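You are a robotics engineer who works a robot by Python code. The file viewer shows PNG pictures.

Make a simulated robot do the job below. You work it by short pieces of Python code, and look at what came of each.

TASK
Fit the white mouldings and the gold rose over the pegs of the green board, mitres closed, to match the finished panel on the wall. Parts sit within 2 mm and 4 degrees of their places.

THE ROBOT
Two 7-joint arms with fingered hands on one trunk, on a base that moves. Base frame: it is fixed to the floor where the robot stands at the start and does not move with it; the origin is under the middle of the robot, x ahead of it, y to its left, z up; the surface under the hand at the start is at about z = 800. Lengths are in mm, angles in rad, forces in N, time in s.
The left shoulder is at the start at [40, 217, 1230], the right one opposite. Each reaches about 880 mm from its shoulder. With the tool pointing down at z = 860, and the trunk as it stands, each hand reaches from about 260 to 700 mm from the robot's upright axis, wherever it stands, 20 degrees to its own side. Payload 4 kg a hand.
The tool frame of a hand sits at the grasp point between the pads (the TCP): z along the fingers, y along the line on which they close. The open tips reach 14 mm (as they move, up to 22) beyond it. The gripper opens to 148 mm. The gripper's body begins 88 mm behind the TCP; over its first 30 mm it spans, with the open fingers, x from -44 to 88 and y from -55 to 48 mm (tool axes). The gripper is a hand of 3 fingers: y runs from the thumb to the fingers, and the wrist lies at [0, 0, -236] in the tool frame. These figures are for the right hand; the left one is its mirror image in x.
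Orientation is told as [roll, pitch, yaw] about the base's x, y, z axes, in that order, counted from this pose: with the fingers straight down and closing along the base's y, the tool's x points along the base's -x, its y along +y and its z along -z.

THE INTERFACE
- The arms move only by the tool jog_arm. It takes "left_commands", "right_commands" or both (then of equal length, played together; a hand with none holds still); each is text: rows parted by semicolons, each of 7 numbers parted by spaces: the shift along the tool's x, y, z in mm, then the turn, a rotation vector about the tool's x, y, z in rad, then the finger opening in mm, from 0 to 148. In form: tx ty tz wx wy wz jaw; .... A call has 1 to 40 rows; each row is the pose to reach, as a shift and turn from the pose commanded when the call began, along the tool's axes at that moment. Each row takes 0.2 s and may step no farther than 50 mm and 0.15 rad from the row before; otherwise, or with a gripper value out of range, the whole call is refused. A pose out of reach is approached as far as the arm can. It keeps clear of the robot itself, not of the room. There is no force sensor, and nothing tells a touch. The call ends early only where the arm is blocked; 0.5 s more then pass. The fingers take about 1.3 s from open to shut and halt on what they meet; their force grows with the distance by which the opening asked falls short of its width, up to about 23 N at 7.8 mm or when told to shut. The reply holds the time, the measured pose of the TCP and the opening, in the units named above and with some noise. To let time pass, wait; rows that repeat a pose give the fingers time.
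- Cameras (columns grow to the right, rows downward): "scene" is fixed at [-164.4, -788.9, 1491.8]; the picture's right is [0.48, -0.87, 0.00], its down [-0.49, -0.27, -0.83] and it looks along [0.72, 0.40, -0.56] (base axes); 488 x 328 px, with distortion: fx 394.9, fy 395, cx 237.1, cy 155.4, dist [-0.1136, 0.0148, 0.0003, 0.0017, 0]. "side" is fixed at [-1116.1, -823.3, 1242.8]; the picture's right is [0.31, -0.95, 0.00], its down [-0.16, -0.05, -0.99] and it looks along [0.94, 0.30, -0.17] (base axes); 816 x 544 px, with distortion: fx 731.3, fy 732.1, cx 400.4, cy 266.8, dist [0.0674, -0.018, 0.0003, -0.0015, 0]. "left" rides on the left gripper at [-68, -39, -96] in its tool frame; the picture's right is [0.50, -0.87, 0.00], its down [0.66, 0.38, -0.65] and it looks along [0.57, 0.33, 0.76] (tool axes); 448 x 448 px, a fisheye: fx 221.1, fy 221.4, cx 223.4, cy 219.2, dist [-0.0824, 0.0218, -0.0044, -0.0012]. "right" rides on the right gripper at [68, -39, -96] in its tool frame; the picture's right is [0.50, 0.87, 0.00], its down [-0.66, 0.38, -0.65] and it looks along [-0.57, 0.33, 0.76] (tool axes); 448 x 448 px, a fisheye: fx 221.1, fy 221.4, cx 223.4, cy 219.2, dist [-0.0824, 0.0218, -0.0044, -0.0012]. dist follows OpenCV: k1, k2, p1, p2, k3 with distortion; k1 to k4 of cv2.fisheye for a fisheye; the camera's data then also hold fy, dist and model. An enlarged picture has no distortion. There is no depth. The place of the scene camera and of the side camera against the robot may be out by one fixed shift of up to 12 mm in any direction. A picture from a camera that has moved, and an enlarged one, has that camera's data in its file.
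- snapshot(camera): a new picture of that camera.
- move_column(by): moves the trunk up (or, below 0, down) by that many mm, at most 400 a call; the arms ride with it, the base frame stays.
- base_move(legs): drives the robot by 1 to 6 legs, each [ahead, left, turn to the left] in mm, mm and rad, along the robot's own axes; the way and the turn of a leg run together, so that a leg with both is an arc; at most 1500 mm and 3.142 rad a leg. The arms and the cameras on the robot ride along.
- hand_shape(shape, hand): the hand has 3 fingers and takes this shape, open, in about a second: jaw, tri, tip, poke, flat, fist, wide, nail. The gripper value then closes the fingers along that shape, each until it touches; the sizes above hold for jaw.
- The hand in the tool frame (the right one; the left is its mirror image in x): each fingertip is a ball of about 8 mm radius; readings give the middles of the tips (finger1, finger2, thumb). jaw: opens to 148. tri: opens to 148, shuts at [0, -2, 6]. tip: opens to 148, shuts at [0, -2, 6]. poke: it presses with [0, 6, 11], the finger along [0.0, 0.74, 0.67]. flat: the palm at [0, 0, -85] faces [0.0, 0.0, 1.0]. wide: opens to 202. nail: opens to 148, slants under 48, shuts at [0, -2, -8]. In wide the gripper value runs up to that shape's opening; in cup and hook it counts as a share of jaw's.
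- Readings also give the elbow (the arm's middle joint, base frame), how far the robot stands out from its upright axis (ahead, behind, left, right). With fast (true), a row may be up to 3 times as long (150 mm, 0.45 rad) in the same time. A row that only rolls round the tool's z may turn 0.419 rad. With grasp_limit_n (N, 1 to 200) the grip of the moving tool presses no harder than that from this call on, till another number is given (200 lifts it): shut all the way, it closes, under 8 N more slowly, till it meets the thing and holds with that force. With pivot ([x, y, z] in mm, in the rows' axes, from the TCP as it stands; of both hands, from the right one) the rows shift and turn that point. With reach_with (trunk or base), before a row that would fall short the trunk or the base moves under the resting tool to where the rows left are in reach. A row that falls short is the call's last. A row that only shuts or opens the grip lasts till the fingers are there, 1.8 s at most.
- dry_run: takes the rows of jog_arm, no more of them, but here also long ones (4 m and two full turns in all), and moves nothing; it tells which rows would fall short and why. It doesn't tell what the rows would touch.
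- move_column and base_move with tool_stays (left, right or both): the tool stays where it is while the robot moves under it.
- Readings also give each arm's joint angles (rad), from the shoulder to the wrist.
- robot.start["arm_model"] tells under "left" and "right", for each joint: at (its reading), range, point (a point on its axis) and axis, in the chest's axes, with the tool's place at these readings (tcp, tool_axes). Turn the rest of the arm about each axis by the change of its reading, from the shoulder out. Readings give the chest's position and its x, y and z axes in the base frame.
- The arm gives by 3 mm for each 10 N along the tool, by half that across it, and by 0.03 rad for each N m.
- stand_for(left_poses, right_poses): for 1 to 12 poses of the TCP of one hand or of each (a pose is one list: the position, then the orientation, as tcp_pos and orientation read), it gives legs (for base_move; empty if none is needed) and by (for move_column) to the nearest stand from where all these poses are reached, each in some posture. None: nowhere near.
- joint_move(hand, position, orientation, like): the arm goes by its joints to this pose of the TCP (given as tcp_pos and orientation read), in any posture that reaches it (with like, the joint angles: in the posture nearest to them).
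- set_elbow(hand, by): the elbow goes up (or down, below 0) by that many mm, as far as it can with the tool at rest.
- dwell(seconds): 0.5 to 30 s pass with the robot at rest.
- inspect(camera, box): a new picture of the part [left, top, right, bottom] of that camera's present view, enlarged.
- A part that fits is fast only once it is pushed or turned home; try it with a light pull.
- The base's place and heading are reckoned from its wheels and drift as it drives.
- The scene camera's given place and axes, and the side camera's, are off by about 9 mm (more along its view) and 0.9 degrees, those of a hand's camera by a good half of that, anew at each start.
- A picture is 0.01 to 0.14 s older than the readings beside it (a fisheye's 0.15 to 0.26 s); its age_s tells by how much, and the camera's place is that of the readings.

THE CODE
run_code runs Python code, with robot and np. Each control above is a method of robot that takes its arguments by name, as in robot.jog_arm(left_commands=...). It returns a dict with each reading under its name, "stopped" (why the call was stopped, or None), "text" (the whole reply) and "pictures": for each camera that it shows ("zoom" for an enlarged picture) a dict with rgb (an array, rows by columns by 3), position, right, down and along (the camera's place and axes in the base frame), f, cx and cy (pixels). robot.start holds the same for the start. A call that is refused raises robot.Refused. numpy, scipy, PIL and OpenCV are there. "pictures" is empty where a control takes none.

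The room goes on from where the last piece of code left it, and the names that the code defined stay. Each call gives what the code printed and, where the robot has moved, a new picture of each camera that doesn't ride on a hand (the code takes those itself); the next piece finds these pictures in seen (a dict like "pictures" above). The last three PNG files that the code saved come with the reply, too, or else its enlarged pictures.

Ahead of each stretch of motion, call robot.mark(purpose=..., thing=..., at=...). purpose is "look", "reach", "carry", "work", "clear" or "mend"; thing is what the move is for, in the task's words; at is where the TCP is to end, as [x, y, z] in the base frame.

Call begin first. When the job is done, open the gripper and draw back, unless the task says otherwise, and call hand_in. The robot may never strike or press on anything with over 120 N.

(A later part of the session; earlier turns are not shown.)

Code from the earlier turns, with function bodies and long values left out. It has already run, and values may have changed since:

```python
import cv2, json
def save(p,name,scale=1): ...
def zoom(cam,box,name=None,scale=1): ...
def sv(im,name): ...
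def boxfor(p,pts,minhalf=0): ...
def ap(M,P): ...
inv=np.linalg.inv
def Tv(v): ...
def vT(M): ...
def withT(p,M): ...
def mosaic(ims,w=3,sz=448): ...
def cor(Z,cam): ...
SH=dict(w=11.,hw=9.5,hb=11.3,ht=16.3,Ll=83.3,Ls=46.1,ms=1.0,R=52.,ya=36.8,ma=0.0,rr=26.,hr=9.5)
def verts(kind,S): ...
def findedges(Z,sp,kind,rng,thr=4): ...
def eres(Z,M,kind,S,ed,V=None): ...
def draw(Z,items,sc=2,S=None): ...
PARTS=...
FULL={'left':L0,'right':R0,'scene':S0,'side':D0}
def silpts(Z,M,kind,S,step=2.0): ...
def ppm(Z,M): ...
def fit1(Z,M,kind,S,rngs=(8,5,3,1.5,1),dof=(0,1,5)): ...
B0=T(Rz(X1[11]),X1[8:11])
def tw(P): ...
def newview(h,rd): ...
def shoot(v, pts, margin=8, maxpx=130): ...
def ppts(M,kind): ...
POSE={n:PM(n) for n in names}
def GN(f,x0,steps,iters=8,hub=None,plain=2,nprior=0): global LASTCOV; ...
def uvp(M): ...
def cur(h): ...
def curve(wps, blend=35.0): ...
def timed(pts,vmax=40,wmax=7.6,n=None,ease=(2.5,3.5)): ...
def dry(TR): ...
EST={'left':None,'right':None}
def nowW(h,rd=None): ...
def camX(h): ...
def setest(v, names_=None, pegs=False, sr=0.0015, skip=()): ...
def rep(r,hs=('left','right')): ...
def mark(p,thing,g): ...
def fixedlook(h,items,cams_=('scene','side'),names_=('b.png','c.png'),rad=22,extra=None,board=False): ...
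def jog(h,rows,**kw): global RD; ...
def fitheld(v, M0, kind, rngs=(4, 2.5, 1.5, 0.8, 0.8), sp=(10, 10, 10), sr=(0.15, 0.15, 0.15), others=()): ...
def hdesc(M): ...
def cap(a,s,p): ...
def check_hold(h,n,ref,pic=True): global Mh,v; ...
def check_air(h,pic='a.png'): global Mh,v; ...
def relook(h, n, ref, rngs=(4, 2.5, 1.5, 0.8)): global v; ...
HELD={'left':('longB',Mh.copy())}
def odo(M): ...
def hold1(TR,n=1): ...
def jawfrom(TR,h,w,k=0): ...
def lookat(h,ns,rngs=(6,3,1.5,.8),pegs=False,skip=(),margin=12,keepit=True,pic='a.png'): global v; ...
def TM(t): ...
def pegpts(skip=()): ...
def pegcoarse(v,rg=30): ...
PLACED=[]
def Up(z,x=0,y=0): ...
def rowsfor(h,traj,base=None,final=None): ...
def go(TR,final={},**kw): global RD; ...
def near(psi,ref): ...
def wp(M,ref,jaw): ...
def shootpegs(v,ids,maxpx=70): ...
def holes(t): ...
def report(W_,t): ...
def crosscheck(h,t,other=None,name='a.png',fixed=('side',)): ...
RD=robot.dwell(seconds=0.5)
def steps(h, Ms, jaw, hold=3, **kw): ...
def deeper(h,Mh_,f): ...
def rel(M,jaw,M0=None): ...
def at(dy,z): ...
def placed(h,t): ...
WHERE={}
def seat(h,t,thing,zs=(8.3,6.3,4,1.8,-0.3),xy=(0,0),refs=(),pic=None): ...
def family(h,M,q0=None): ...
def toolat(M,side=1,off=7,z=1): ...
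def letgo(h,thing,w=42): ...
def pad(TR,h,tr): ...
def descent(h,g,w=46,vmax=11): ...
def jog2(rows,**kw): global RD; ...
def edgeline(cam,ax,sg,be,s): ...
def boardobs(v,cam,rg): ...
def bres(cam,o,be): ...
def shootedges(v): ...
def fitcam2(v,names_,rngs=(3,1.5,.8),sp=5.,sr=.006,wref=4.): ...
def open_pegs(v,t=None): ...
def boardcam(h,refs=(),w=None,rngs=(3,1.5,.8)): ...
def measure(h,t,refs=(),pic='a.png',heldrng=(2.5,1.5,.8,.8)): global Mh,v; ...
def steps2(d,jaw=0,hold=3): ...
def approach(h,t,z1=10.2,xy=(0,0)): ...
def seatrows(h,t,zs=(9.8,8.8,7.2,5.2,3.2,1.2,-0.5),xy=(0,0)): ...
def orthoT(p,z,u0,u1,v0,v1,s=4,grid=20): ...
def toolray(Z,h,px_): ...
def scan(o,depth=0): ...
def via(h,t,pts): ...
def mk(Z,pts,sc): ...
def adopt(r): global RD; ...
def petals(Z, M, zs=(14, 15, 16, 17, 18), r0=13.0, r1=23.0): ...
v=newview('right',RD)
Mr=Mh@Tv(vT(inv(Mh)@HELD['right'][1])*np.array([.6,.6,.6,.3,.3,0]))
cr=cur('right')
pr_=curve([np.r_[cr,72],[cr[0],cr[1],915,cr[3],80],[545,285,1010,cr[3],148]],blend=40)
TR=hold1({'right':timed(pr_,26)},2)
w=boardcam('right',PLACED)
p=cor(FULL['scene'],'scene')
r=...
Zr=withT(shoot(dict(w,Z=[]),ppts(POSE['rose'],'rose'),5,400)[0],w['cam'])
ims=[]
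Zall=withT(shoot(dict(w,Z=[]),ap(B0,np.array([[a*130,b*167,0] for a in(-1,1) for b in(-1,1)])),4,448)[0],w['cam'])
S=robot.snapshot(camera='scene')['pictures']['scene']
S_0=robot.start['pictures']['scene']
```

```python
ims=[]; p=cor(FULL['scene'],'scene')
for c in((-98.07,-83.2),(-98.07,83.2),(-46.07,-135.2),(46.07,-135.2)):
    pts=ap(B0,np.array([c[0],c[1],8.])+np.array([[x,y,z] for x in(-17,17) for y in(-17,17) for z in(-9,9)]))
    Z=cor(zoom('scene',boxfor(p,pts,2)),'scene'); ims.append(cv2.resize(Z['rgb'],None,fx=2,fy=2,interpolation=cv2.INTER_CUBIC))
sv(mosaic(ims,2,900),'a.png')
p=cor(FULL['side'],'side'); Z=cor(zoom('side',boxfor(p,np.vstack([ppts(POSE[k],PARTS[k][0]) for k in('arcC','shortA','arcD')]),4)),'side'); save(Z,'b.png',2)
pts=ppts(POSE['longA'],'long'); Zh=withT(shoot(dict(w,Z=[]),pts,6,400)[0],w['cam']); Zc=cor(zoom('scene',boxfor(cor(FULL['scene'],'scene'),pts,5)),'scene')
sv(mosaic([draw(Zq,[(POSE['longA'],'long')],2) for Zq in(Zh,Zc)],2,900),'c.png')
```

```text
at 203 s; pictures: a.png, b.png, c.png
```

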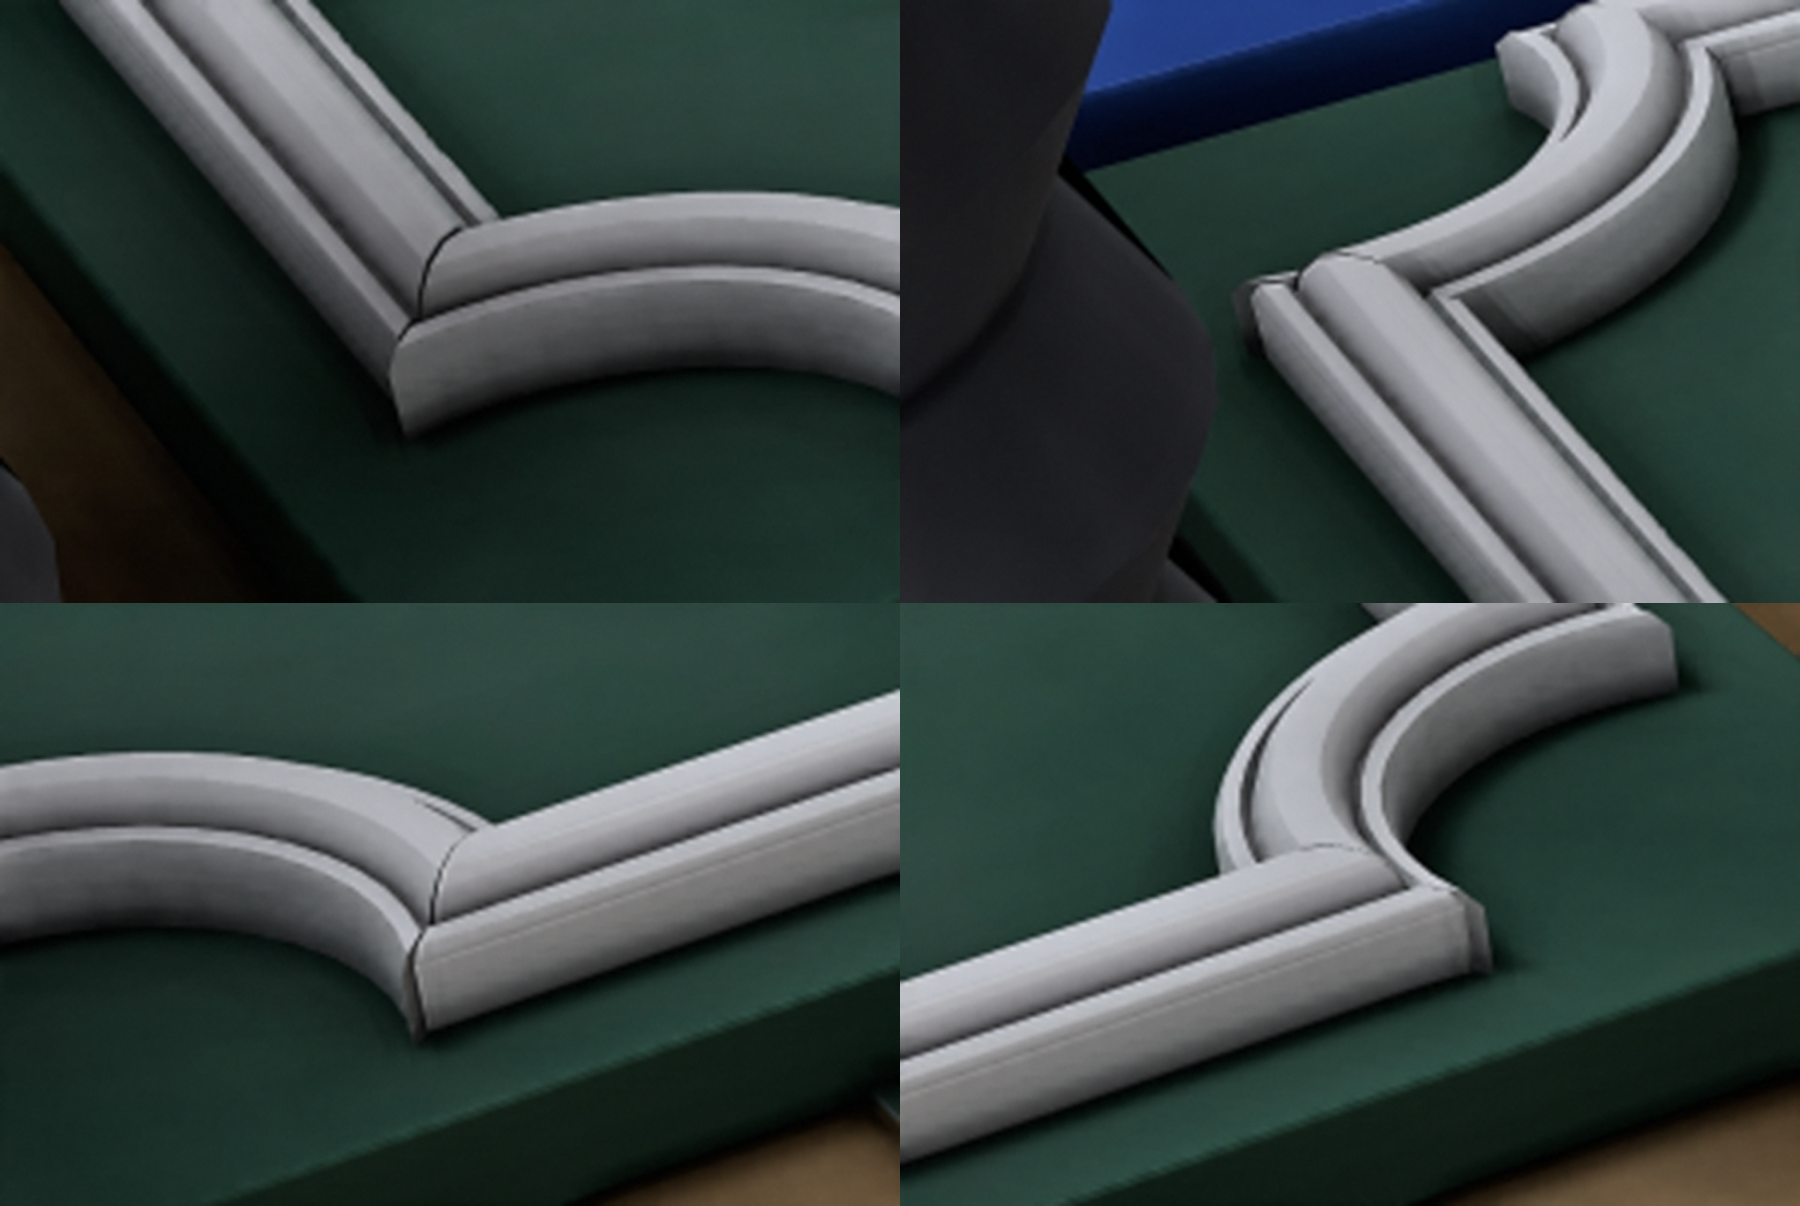

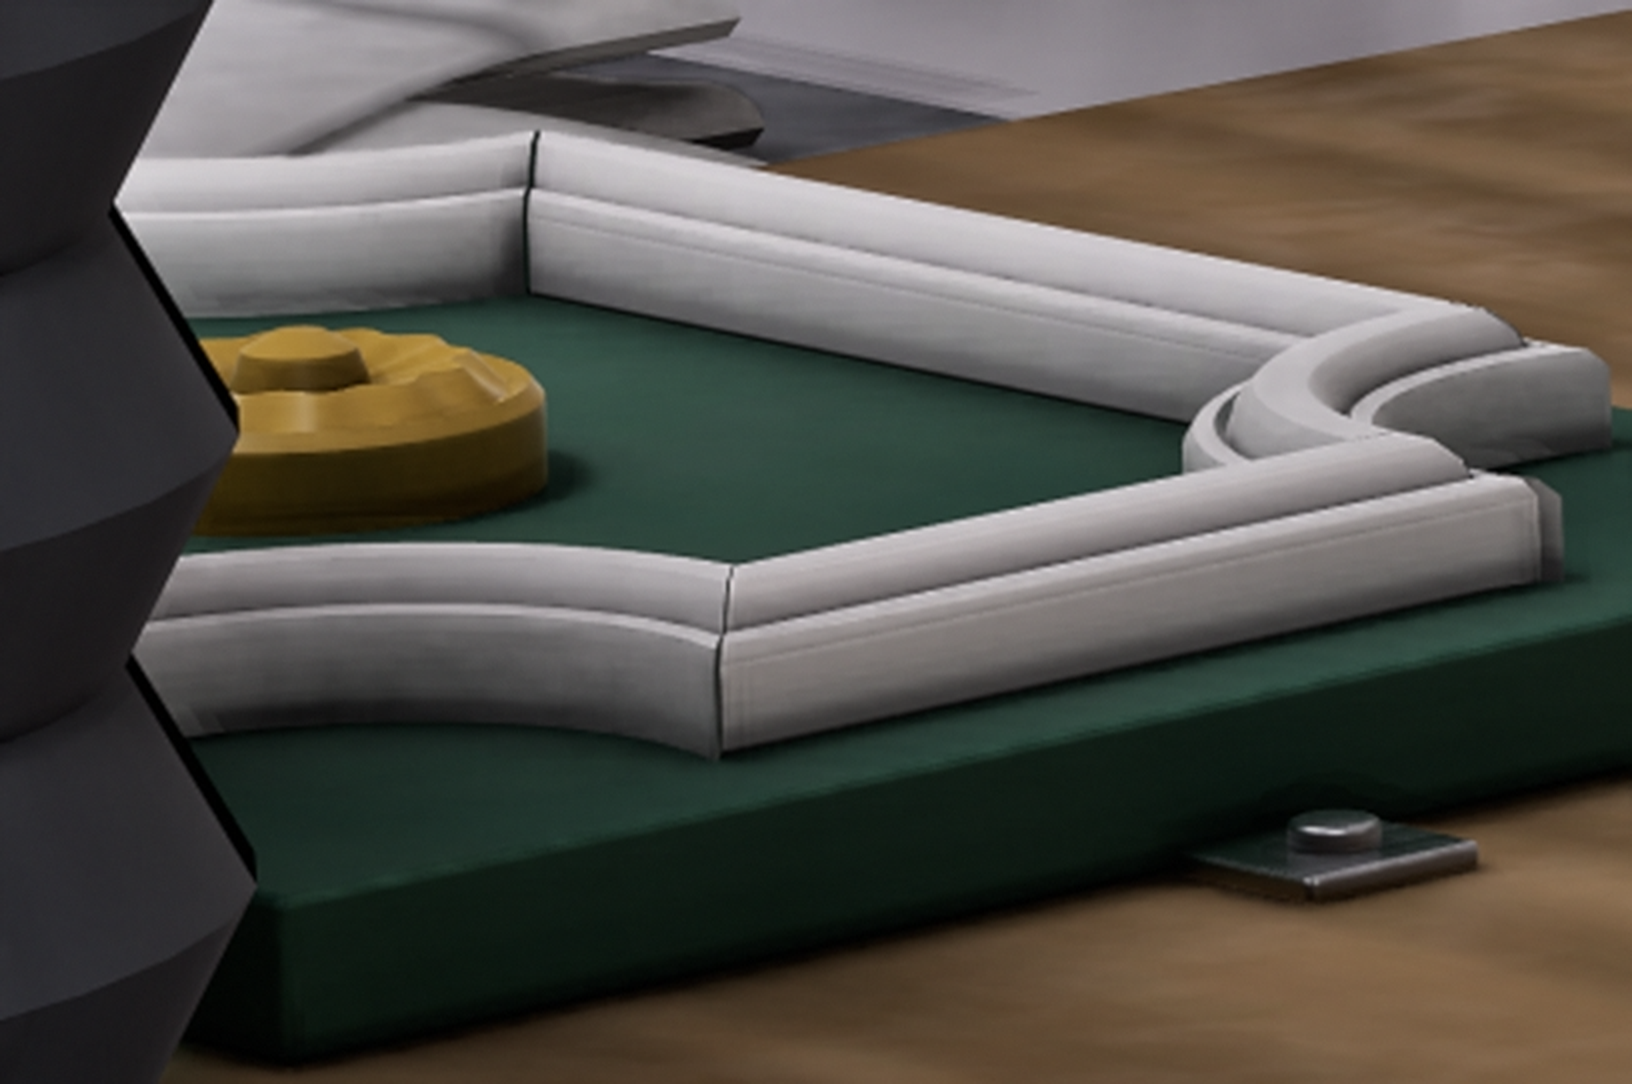

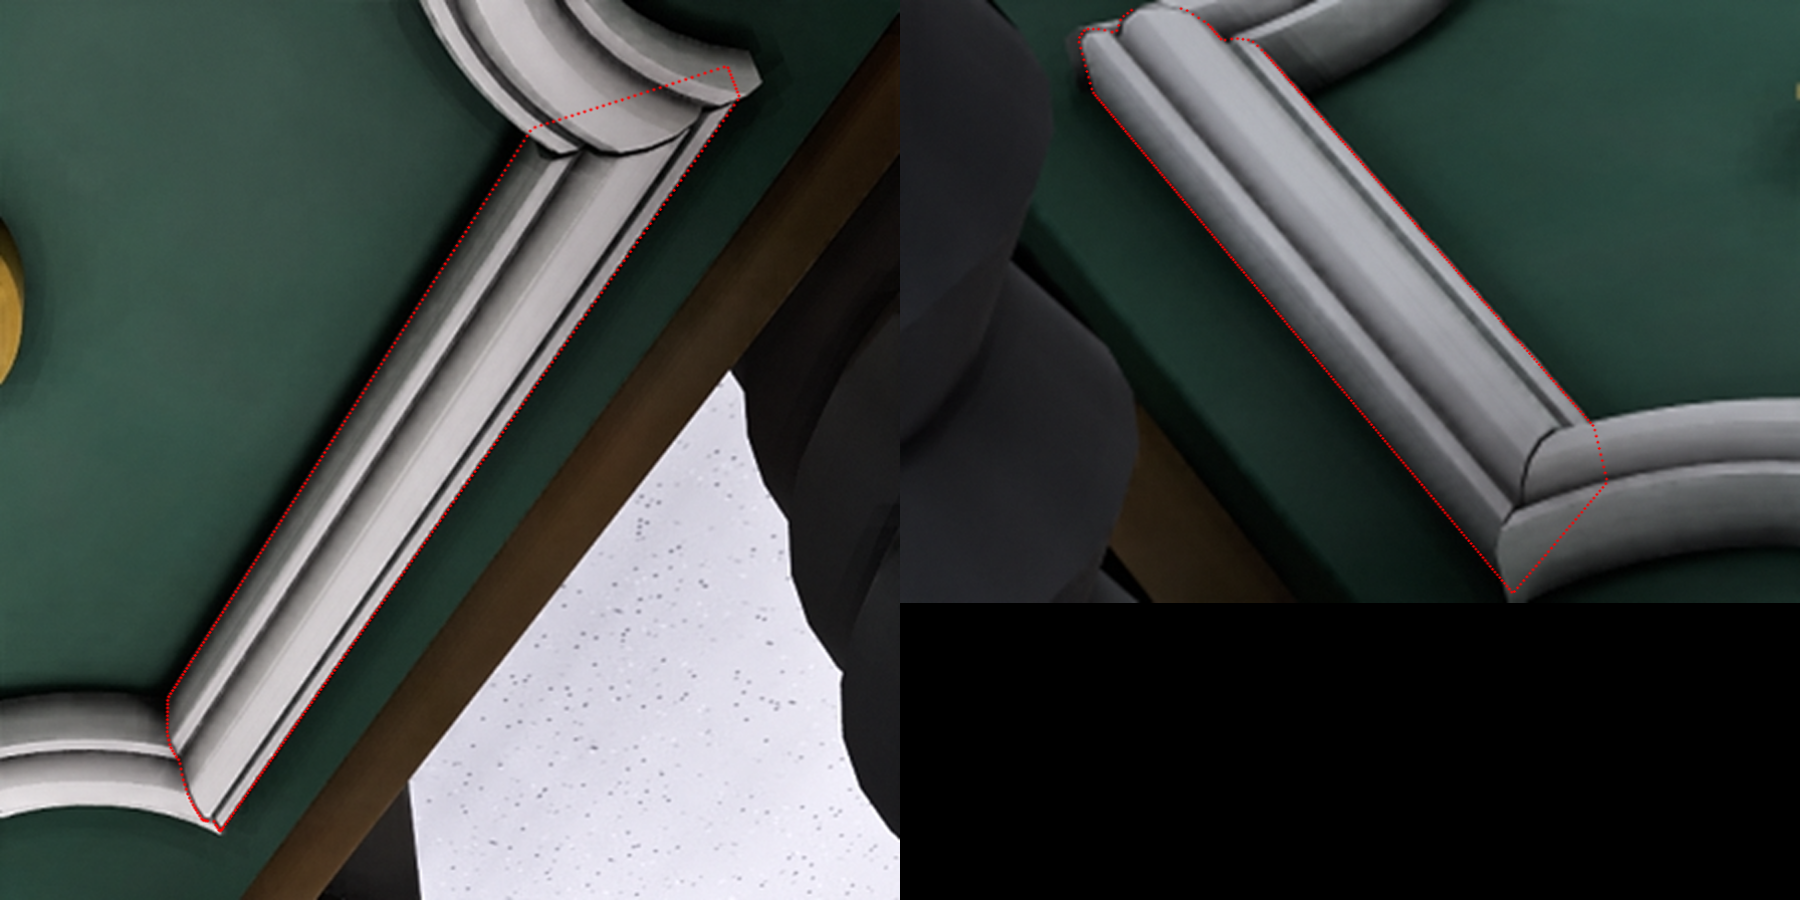

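Request:
hand_in()

```text
Handed in.
```

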